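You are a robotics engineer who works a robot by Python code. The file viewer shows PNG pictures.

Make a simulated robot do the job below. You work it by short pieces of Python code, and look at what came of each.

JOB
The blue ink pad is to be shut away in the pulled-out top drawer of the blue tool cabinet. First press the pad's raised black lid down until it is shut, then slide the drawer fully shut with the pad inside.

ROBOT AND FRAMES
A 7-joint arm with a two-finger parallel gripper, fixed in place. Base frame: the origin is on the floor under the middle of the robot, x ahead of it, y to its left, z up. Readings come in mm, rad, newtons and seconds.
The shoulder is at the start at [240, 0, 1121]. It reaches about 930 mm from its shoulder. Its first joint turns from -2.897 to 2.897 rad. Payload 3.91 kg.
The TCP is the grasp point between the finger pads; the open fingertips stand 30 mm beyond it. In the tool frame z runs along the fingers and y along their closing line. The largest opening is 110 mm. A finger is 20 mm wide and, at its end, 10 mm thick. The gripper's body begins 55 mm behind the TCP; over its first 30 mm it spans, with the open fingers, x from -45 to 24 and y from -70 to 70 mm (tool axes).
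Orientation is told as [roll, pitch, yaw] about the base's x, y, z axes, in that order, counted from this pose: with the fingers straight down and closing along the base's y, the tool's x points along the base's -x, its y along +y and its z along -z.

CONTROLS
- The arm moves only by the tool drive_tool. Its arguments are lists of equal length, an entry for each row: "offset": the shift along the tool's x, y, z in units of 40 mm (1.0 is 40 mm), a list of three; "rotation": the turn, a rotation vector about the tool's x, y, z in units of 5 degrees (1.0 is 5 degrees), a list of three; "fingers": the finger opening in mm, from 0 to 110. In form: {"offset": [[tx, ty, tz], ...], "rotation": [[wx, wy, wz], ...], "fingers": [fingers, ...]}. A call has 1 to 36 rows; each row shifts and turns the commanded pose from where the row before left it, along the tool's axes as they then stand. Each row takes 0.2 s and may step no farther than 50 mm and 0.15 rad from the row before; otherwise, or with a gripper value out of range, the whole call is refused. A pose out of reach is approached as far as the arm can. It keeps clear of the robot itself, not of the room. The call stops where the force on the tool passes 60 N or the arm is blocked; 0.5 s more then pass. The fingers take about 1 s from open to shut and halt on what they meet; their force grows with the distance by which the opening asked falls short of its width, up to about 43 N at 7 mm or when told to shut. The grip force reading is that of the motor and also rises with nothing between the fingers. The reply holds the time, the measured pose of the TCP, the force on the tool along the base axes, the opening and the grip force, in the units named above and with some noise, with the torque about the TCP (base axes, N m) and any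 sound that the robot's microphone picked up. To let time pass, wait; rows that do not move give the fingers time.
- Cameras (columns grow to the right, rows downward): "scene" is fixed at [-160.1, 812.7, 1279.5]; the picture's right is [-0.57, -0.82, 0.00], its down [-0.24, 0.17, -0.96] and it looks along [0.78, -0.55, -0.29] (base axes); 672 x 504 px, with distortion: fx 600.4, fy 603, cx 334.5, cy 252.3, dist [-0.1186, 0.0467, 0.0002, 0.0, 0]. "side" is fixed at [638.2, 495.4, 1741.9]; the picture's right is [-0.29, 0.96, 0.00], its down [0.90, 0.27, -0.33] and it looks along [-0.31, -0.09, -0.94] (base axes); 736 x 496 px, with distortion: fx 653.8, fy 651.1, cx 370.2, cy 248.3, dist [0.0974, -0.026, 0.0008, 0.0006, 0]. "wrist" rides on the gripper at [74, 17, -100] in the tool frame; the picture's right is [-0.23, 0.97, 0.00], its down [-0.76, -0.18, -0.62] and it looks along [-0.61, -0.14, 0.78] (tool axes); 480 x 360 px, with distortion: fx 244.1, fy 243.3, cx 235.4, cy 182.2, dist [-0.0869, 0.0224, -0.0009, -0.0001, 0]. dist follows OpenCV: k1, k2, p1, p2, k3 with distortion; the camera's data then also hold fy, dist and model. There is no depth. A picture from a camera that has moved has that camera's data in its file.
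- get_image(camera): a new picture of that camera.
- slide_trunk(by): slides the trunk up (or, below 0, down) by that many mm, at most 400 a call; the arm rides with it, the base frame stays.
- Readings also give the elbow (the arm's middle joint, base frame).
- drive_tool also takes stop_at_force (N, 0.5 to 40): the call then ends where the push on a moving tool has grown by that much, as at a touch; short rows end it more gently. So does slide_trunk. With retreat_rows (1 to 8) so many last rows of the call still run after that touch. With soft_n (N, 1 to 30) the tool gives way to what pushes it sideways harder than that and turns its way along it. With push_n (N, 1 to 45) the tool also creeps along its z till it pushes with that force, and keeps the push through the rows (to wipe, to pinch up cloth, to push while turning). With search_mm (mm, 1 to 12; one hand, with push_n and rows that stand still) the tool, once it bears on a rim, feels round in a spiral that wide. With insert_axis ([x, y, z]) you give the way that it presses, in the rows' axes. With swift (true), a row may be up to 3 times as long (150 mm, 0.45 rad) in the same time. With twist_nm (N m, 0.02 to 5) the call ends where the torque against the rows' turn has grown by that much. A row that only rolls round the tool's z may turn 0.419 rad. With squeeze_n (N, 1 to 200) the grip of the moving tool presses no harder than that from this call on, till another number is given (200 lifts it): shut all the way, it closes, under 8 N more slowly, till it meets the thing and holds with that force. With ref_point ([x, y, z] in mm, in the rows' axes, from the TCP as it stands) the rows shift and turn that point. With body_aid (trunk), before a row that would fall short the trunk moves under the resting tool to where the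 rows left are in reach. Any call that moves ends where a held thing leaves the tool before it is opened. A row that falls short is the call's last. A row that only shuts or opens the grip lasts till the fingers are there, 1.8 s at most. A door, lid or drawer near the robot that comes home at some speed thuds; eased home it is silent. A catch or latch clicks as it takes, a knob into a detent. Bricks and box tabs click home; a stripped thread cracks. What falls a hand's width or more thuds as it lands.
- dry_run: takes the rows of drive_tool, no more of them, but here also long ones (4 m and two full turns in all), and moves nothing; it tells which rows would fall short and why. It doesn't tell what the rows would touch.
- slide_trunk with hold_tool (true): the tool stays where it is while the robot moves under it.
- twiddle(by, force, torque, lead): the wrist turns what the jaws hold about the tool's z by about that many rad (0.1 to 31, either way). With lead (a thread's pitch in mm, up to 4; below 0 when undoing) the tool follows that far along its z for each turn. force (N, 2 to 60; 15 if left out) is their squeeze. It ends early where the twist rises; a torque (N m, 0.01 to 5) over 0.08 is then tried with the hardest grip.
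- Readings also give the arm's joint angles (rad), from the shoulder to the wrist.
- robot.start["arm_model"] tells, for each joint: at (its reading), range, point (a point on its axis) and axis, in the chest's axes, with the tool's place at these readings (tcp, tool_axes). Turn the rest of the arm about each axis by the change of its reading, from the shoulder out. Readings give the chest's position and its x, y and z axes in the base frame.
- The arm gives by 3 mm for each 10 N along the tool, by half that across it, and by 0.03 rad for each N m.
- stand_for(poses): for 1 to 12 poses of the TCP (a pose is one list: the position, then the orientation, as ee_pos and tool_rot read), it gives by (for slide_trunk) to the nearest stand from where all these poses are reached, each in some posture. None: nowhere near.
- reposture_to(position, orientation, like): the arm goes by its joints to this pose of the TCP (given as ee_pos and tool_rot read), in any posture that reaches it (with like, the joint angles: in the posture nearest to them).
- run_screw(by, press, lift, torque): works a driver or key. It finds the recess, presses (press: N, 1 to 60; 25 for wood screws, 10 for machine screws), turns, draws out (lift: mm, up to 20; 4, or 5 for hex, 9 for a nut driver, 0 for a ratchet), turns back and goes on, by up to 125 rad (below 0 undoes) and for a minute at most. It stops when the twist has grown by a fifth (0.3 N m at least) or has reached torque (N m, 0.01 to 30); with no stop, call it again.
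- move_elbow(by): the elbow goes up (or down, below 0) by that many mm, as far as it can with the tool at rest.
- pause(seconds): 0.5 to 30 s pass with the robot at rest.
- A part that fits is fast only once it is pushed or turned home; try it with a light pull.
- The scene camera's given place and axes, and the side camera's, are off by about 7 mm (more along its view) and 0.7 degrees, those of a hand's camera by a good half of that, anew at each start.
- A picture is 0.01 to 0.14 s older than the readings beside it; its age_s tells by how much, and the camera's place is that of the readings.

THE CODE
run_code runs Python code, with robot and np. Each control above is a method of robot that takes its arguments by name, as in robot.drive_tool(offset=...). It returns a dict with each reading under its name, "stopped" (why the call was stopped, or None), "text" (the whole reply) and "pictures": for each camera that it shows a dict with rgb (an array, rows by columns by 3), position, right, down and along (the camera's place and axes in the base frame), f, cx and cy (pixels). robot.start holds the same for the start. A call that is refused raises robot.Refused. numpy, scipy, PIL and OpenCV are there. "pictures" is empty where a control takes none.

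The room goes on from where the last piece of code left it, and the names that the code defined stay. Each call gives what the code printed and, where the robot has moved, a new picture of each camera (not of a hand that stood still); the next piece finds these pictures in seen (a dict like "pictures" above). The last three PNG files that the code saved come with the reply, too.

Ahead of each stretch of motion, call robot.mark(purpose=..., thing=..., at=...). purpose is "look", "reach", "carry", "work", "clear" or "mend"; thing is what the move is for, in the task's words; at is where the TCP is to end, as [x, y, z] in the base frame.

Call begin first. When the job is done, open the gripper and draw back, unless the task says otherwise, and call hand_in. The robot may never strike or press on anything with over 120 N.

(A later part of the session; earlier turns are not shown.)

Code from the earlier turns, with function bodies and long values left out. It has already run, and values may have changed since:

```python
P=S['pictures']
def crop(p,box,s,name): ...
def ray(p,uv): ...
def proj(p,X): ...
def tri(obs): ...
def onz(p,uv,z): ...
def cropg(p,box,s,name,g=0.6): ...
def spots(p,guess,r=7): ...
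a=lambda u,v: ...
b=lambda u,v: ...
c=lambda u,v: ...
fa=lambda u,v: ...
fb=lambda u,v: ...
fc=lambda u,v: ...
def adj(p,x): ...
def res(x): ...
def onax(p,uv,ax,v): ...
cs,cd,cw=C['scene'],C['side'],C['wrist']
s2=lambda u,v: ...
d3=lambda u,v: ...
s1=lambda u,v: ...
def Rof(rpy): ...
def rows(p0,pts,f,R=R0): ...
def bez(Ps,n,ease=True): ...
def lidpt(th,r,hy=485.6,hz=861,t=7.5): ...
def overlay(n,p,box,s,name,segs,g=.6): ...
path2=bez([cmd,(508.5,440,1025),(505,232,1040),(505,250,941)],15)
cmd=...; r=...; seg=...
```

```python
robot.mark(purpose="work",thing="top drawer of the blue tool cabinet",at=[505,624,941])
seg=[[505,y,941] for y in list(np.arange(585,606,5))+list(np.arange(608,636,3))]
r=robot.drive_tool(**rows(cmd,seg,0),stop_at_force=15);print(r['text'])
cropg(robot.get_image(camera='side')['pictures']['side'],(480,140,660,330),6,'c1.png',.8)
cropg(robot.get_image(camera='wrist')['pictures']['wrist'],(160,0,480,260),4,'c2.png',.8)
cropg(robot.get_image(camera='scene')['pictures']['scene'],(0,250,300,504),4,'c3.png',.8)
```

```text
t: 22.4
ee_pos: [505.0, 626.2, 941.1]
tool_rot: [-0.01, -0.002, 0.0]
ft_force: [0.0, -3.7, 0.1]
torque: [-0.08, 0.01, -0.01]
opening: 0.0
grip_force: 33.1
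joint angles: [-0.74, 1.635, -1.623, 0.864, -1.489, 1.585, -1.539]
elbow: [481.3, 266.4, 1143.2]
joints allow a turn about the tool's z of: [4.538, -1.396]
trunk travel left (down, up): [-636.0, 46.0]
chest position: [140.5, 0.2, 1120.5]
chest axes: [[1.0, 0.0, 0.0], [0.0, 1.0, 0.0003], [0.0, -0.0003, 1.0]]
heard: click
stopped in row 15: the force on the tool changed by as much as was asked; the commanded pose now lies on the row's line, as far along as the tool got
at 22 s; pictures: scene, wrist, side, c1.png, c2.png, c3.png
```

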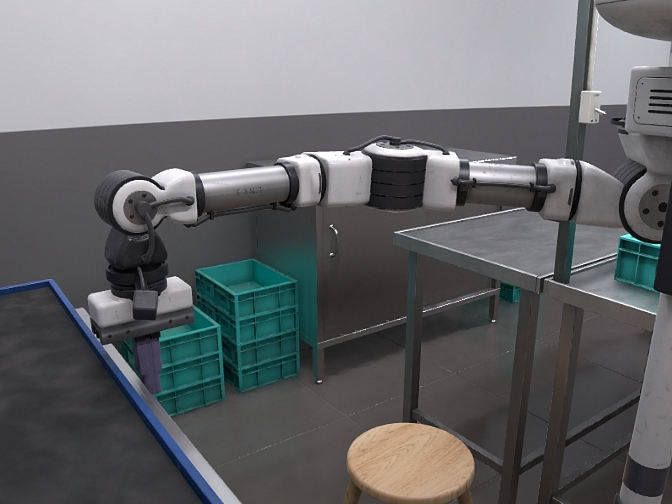

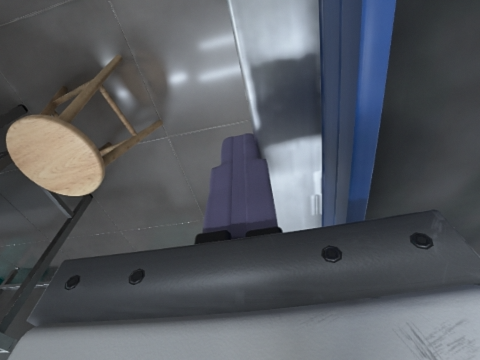

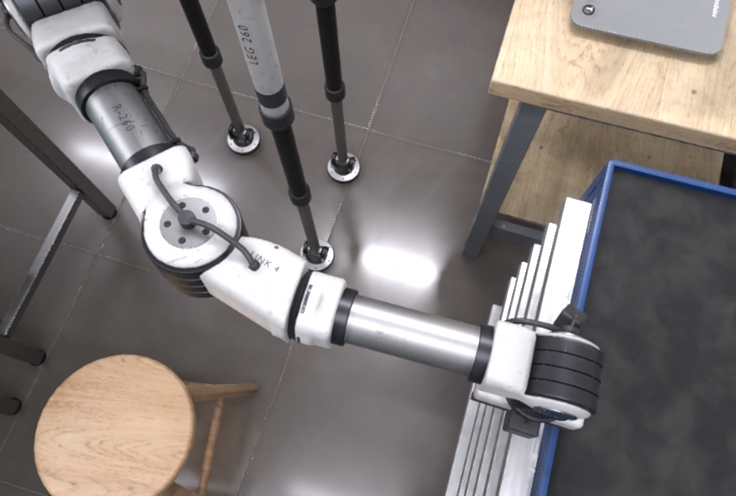

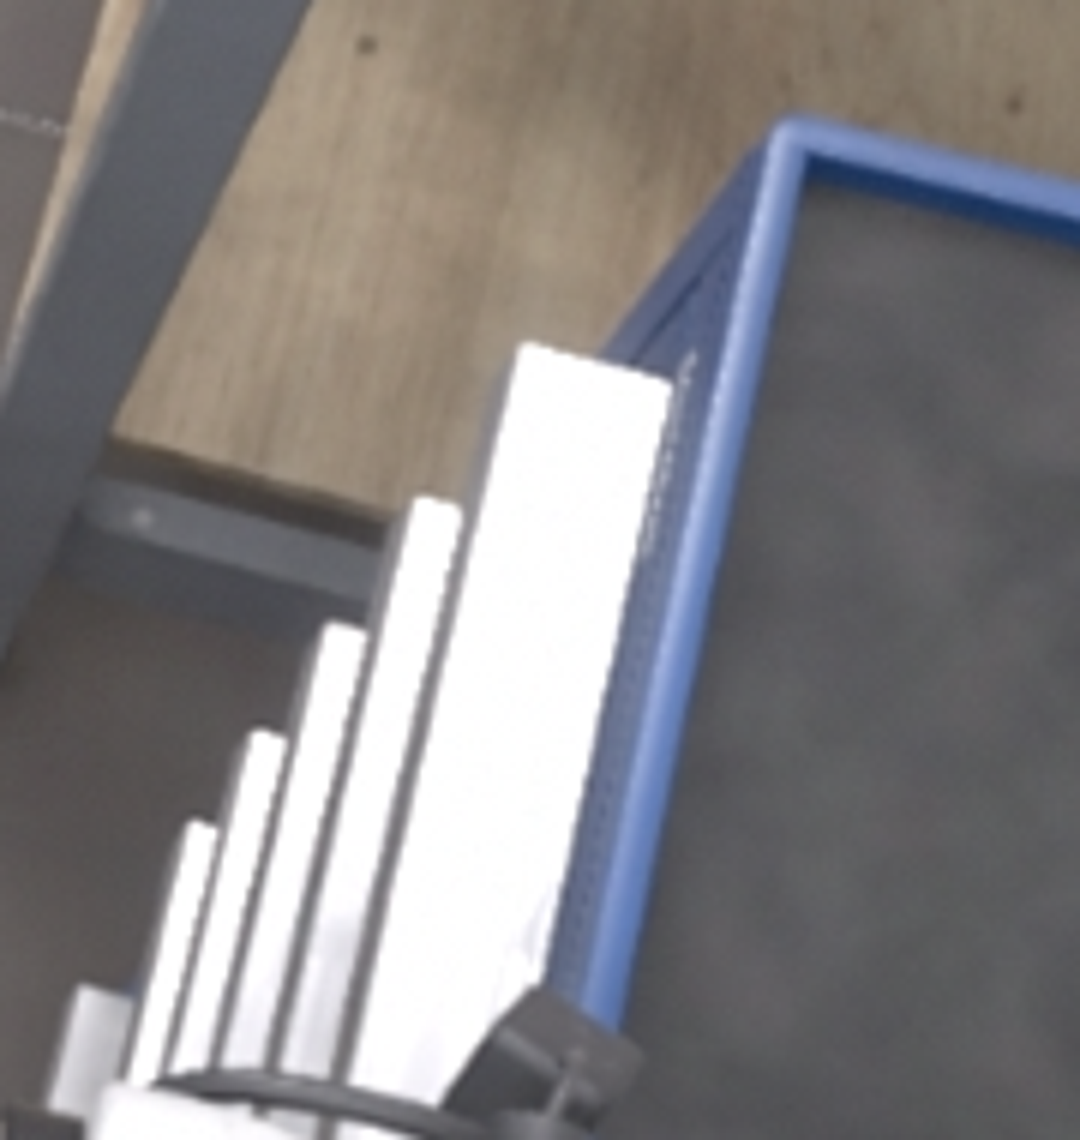

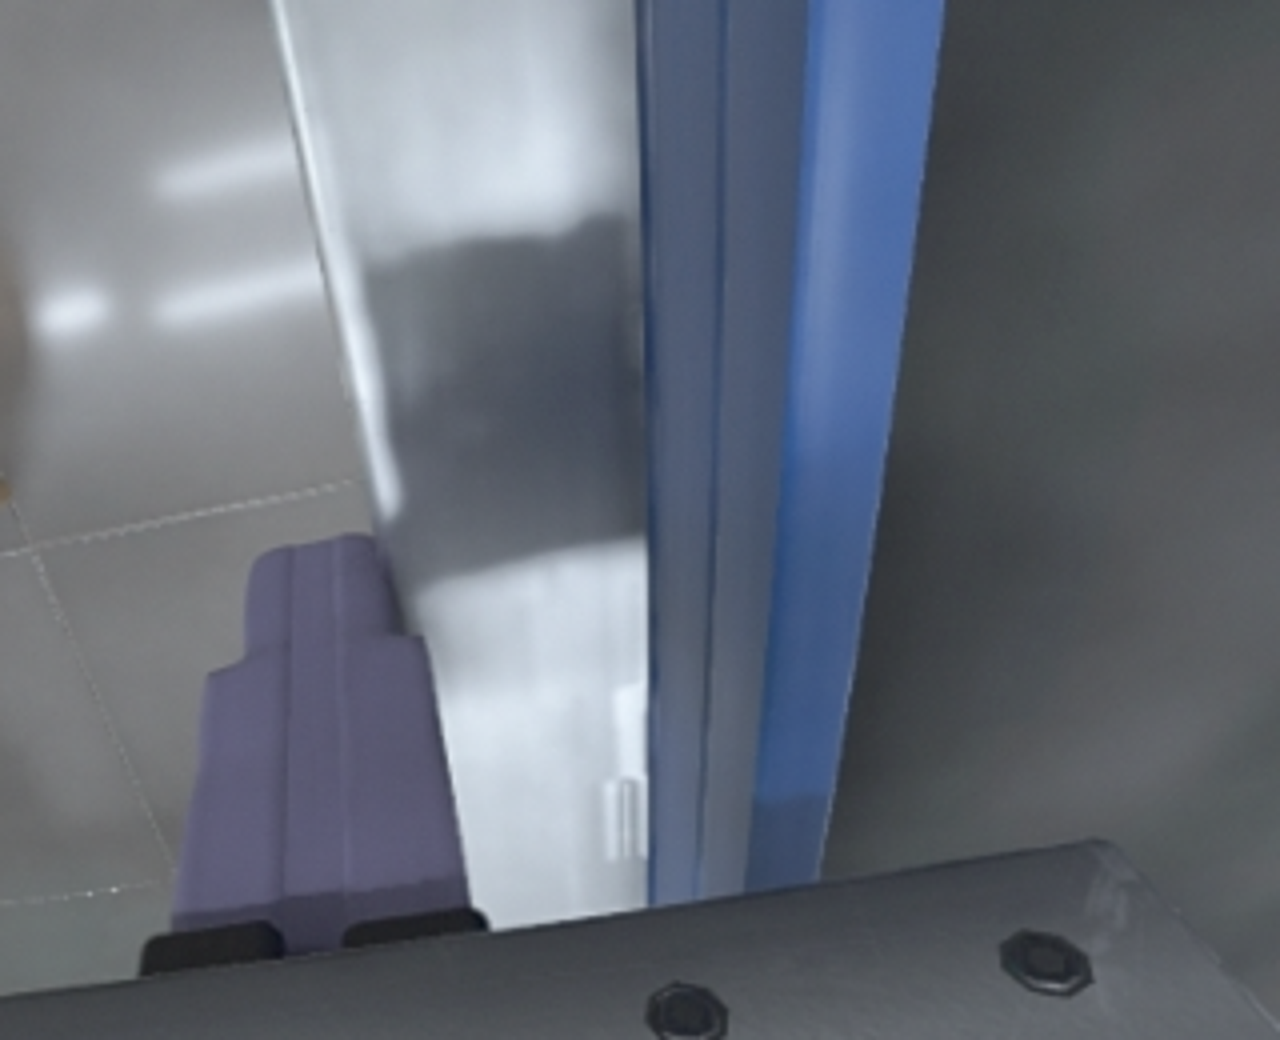

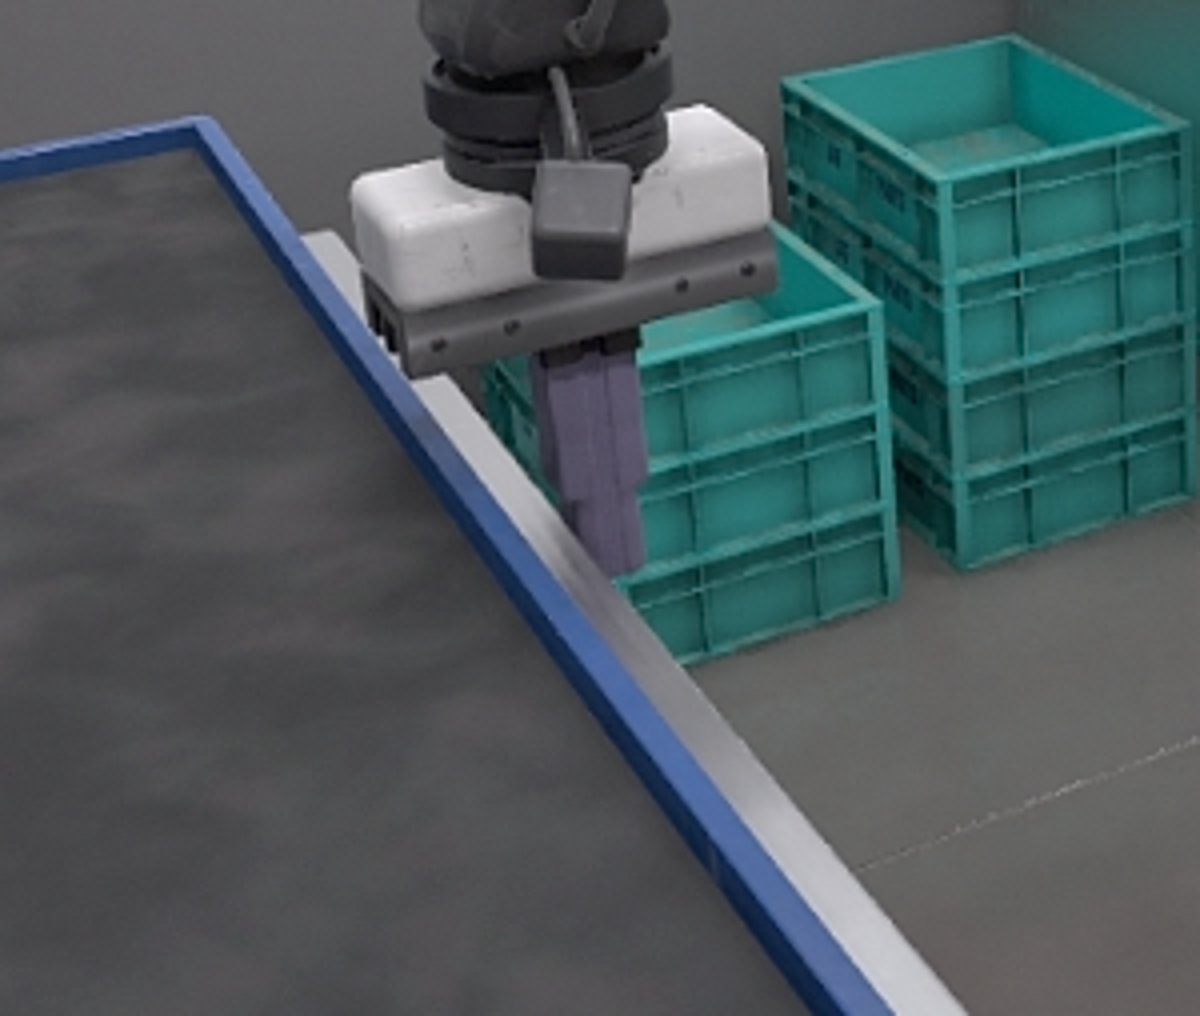

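```python
cmd=np.array(r['ee_pos']);end=[490,490,1050]
path3=bez([cmd,(505,575,950),(498,530,1000),end],10);print(path3)
robot.mark(purpose="clear",thing="top drawer of the blue tool cabinet",at=end)
r=robot.drive_tool(**rows(cmd,path3,[0,0,0,0,25,50,75,100,110,110]));print(r['text'])
cropg(robot.get_image(camera='side')['pictures']['side'],(480,140,660,330),6,'c1.png',.8)
```

```text
[[ 505.   621.3  942.1]
 [ 504.7  608.3  945.9]
 [ 503.9  590.1  954.2]
 [ 502.2  569.7  967.3]
 [ 499.9  549.4  984.1]
 [ 497.3  530.7 1002.6]
 [ 494.6  514.5 1020.5]
 [ 492.3  501.6 1035.7]
 [ 490.6  493.1 1046.1]
 [ 490.   490.  1050. ]]
t: 24.7
ee_pos: [491.5, 491.4, 1049.1]
tool_rot: [0.001, -0.002, 0.001]
ft_force: [-0.3, 0.0, 0.4]
torque: [-0.02, 0.01, 0.0]
opening: 109.4
grip_force: 0.1
joint angles: [-0.309, 1.801, -1.464, 1.538, -1.344, 1.681, -1.271]
elbow: [563.9, 141.6, 1206.1]
joints allow a turn about the tool's z of: [4.363, -1.745]
trunk travel left (down, up): [-636.0, 46.0]
chest position: [140.5, 0.4, 1120.4]
chest axes: [[1.0, 0.0, 0.0], [0.0, 1.0, 0.0001], [0.0, -0.0001, 1.0]]
at 25 s; pictures: scene, wrist, side, c1.png
```

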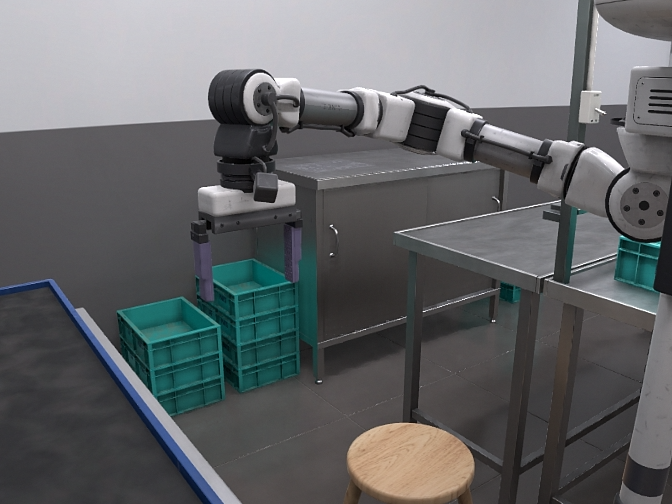

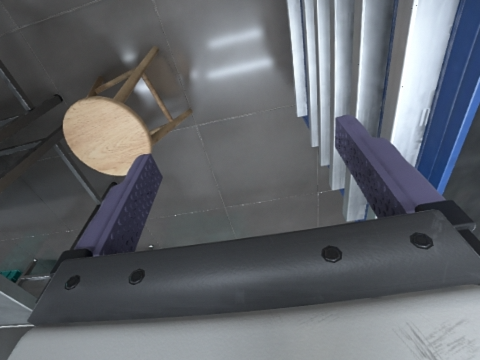

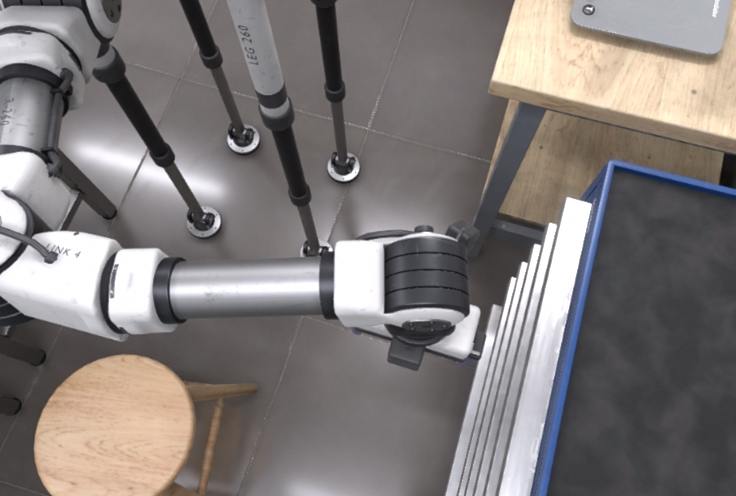

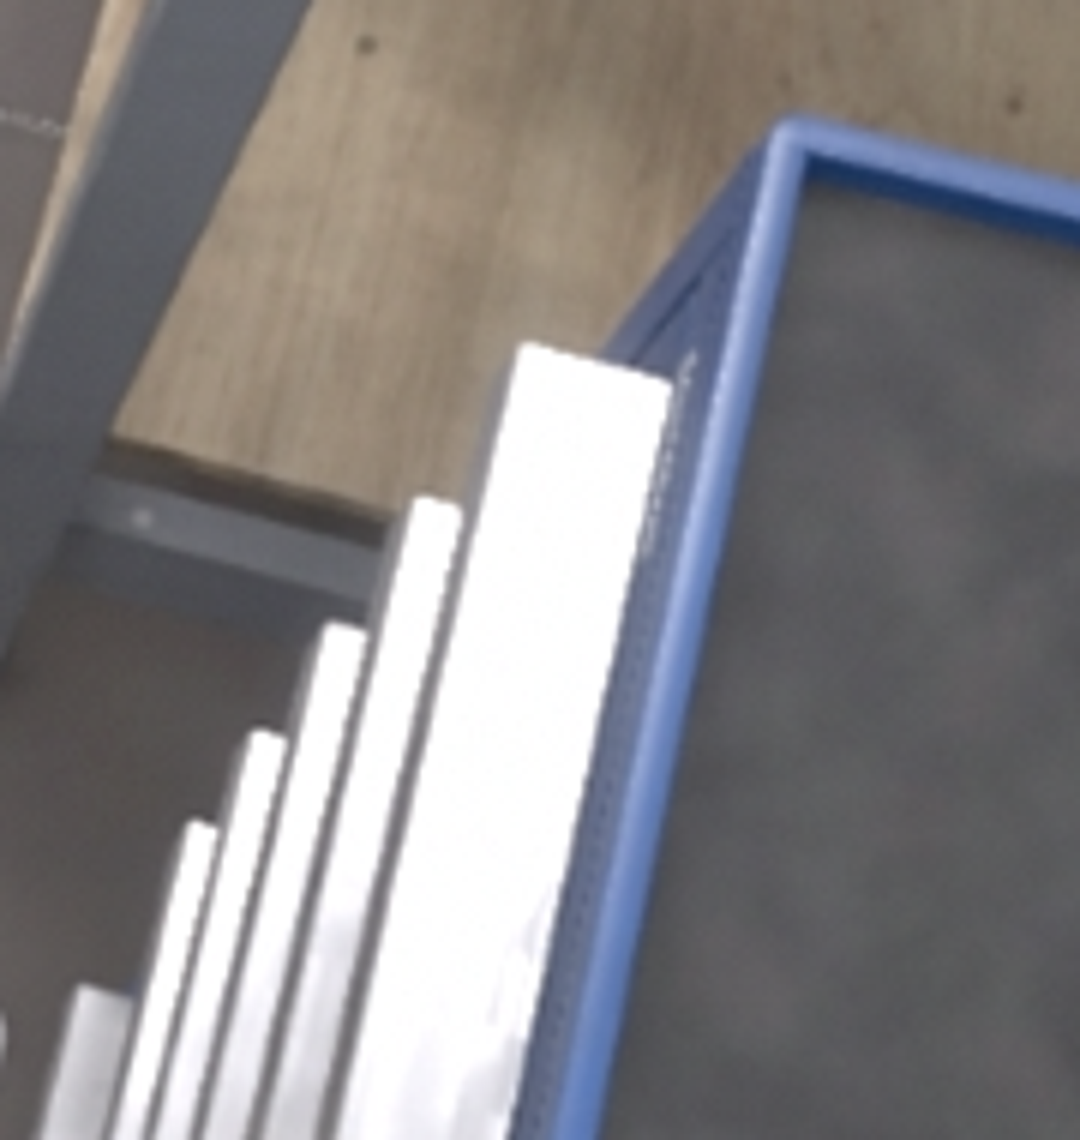

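Request:
hand_in()

```text
Handed in.
```

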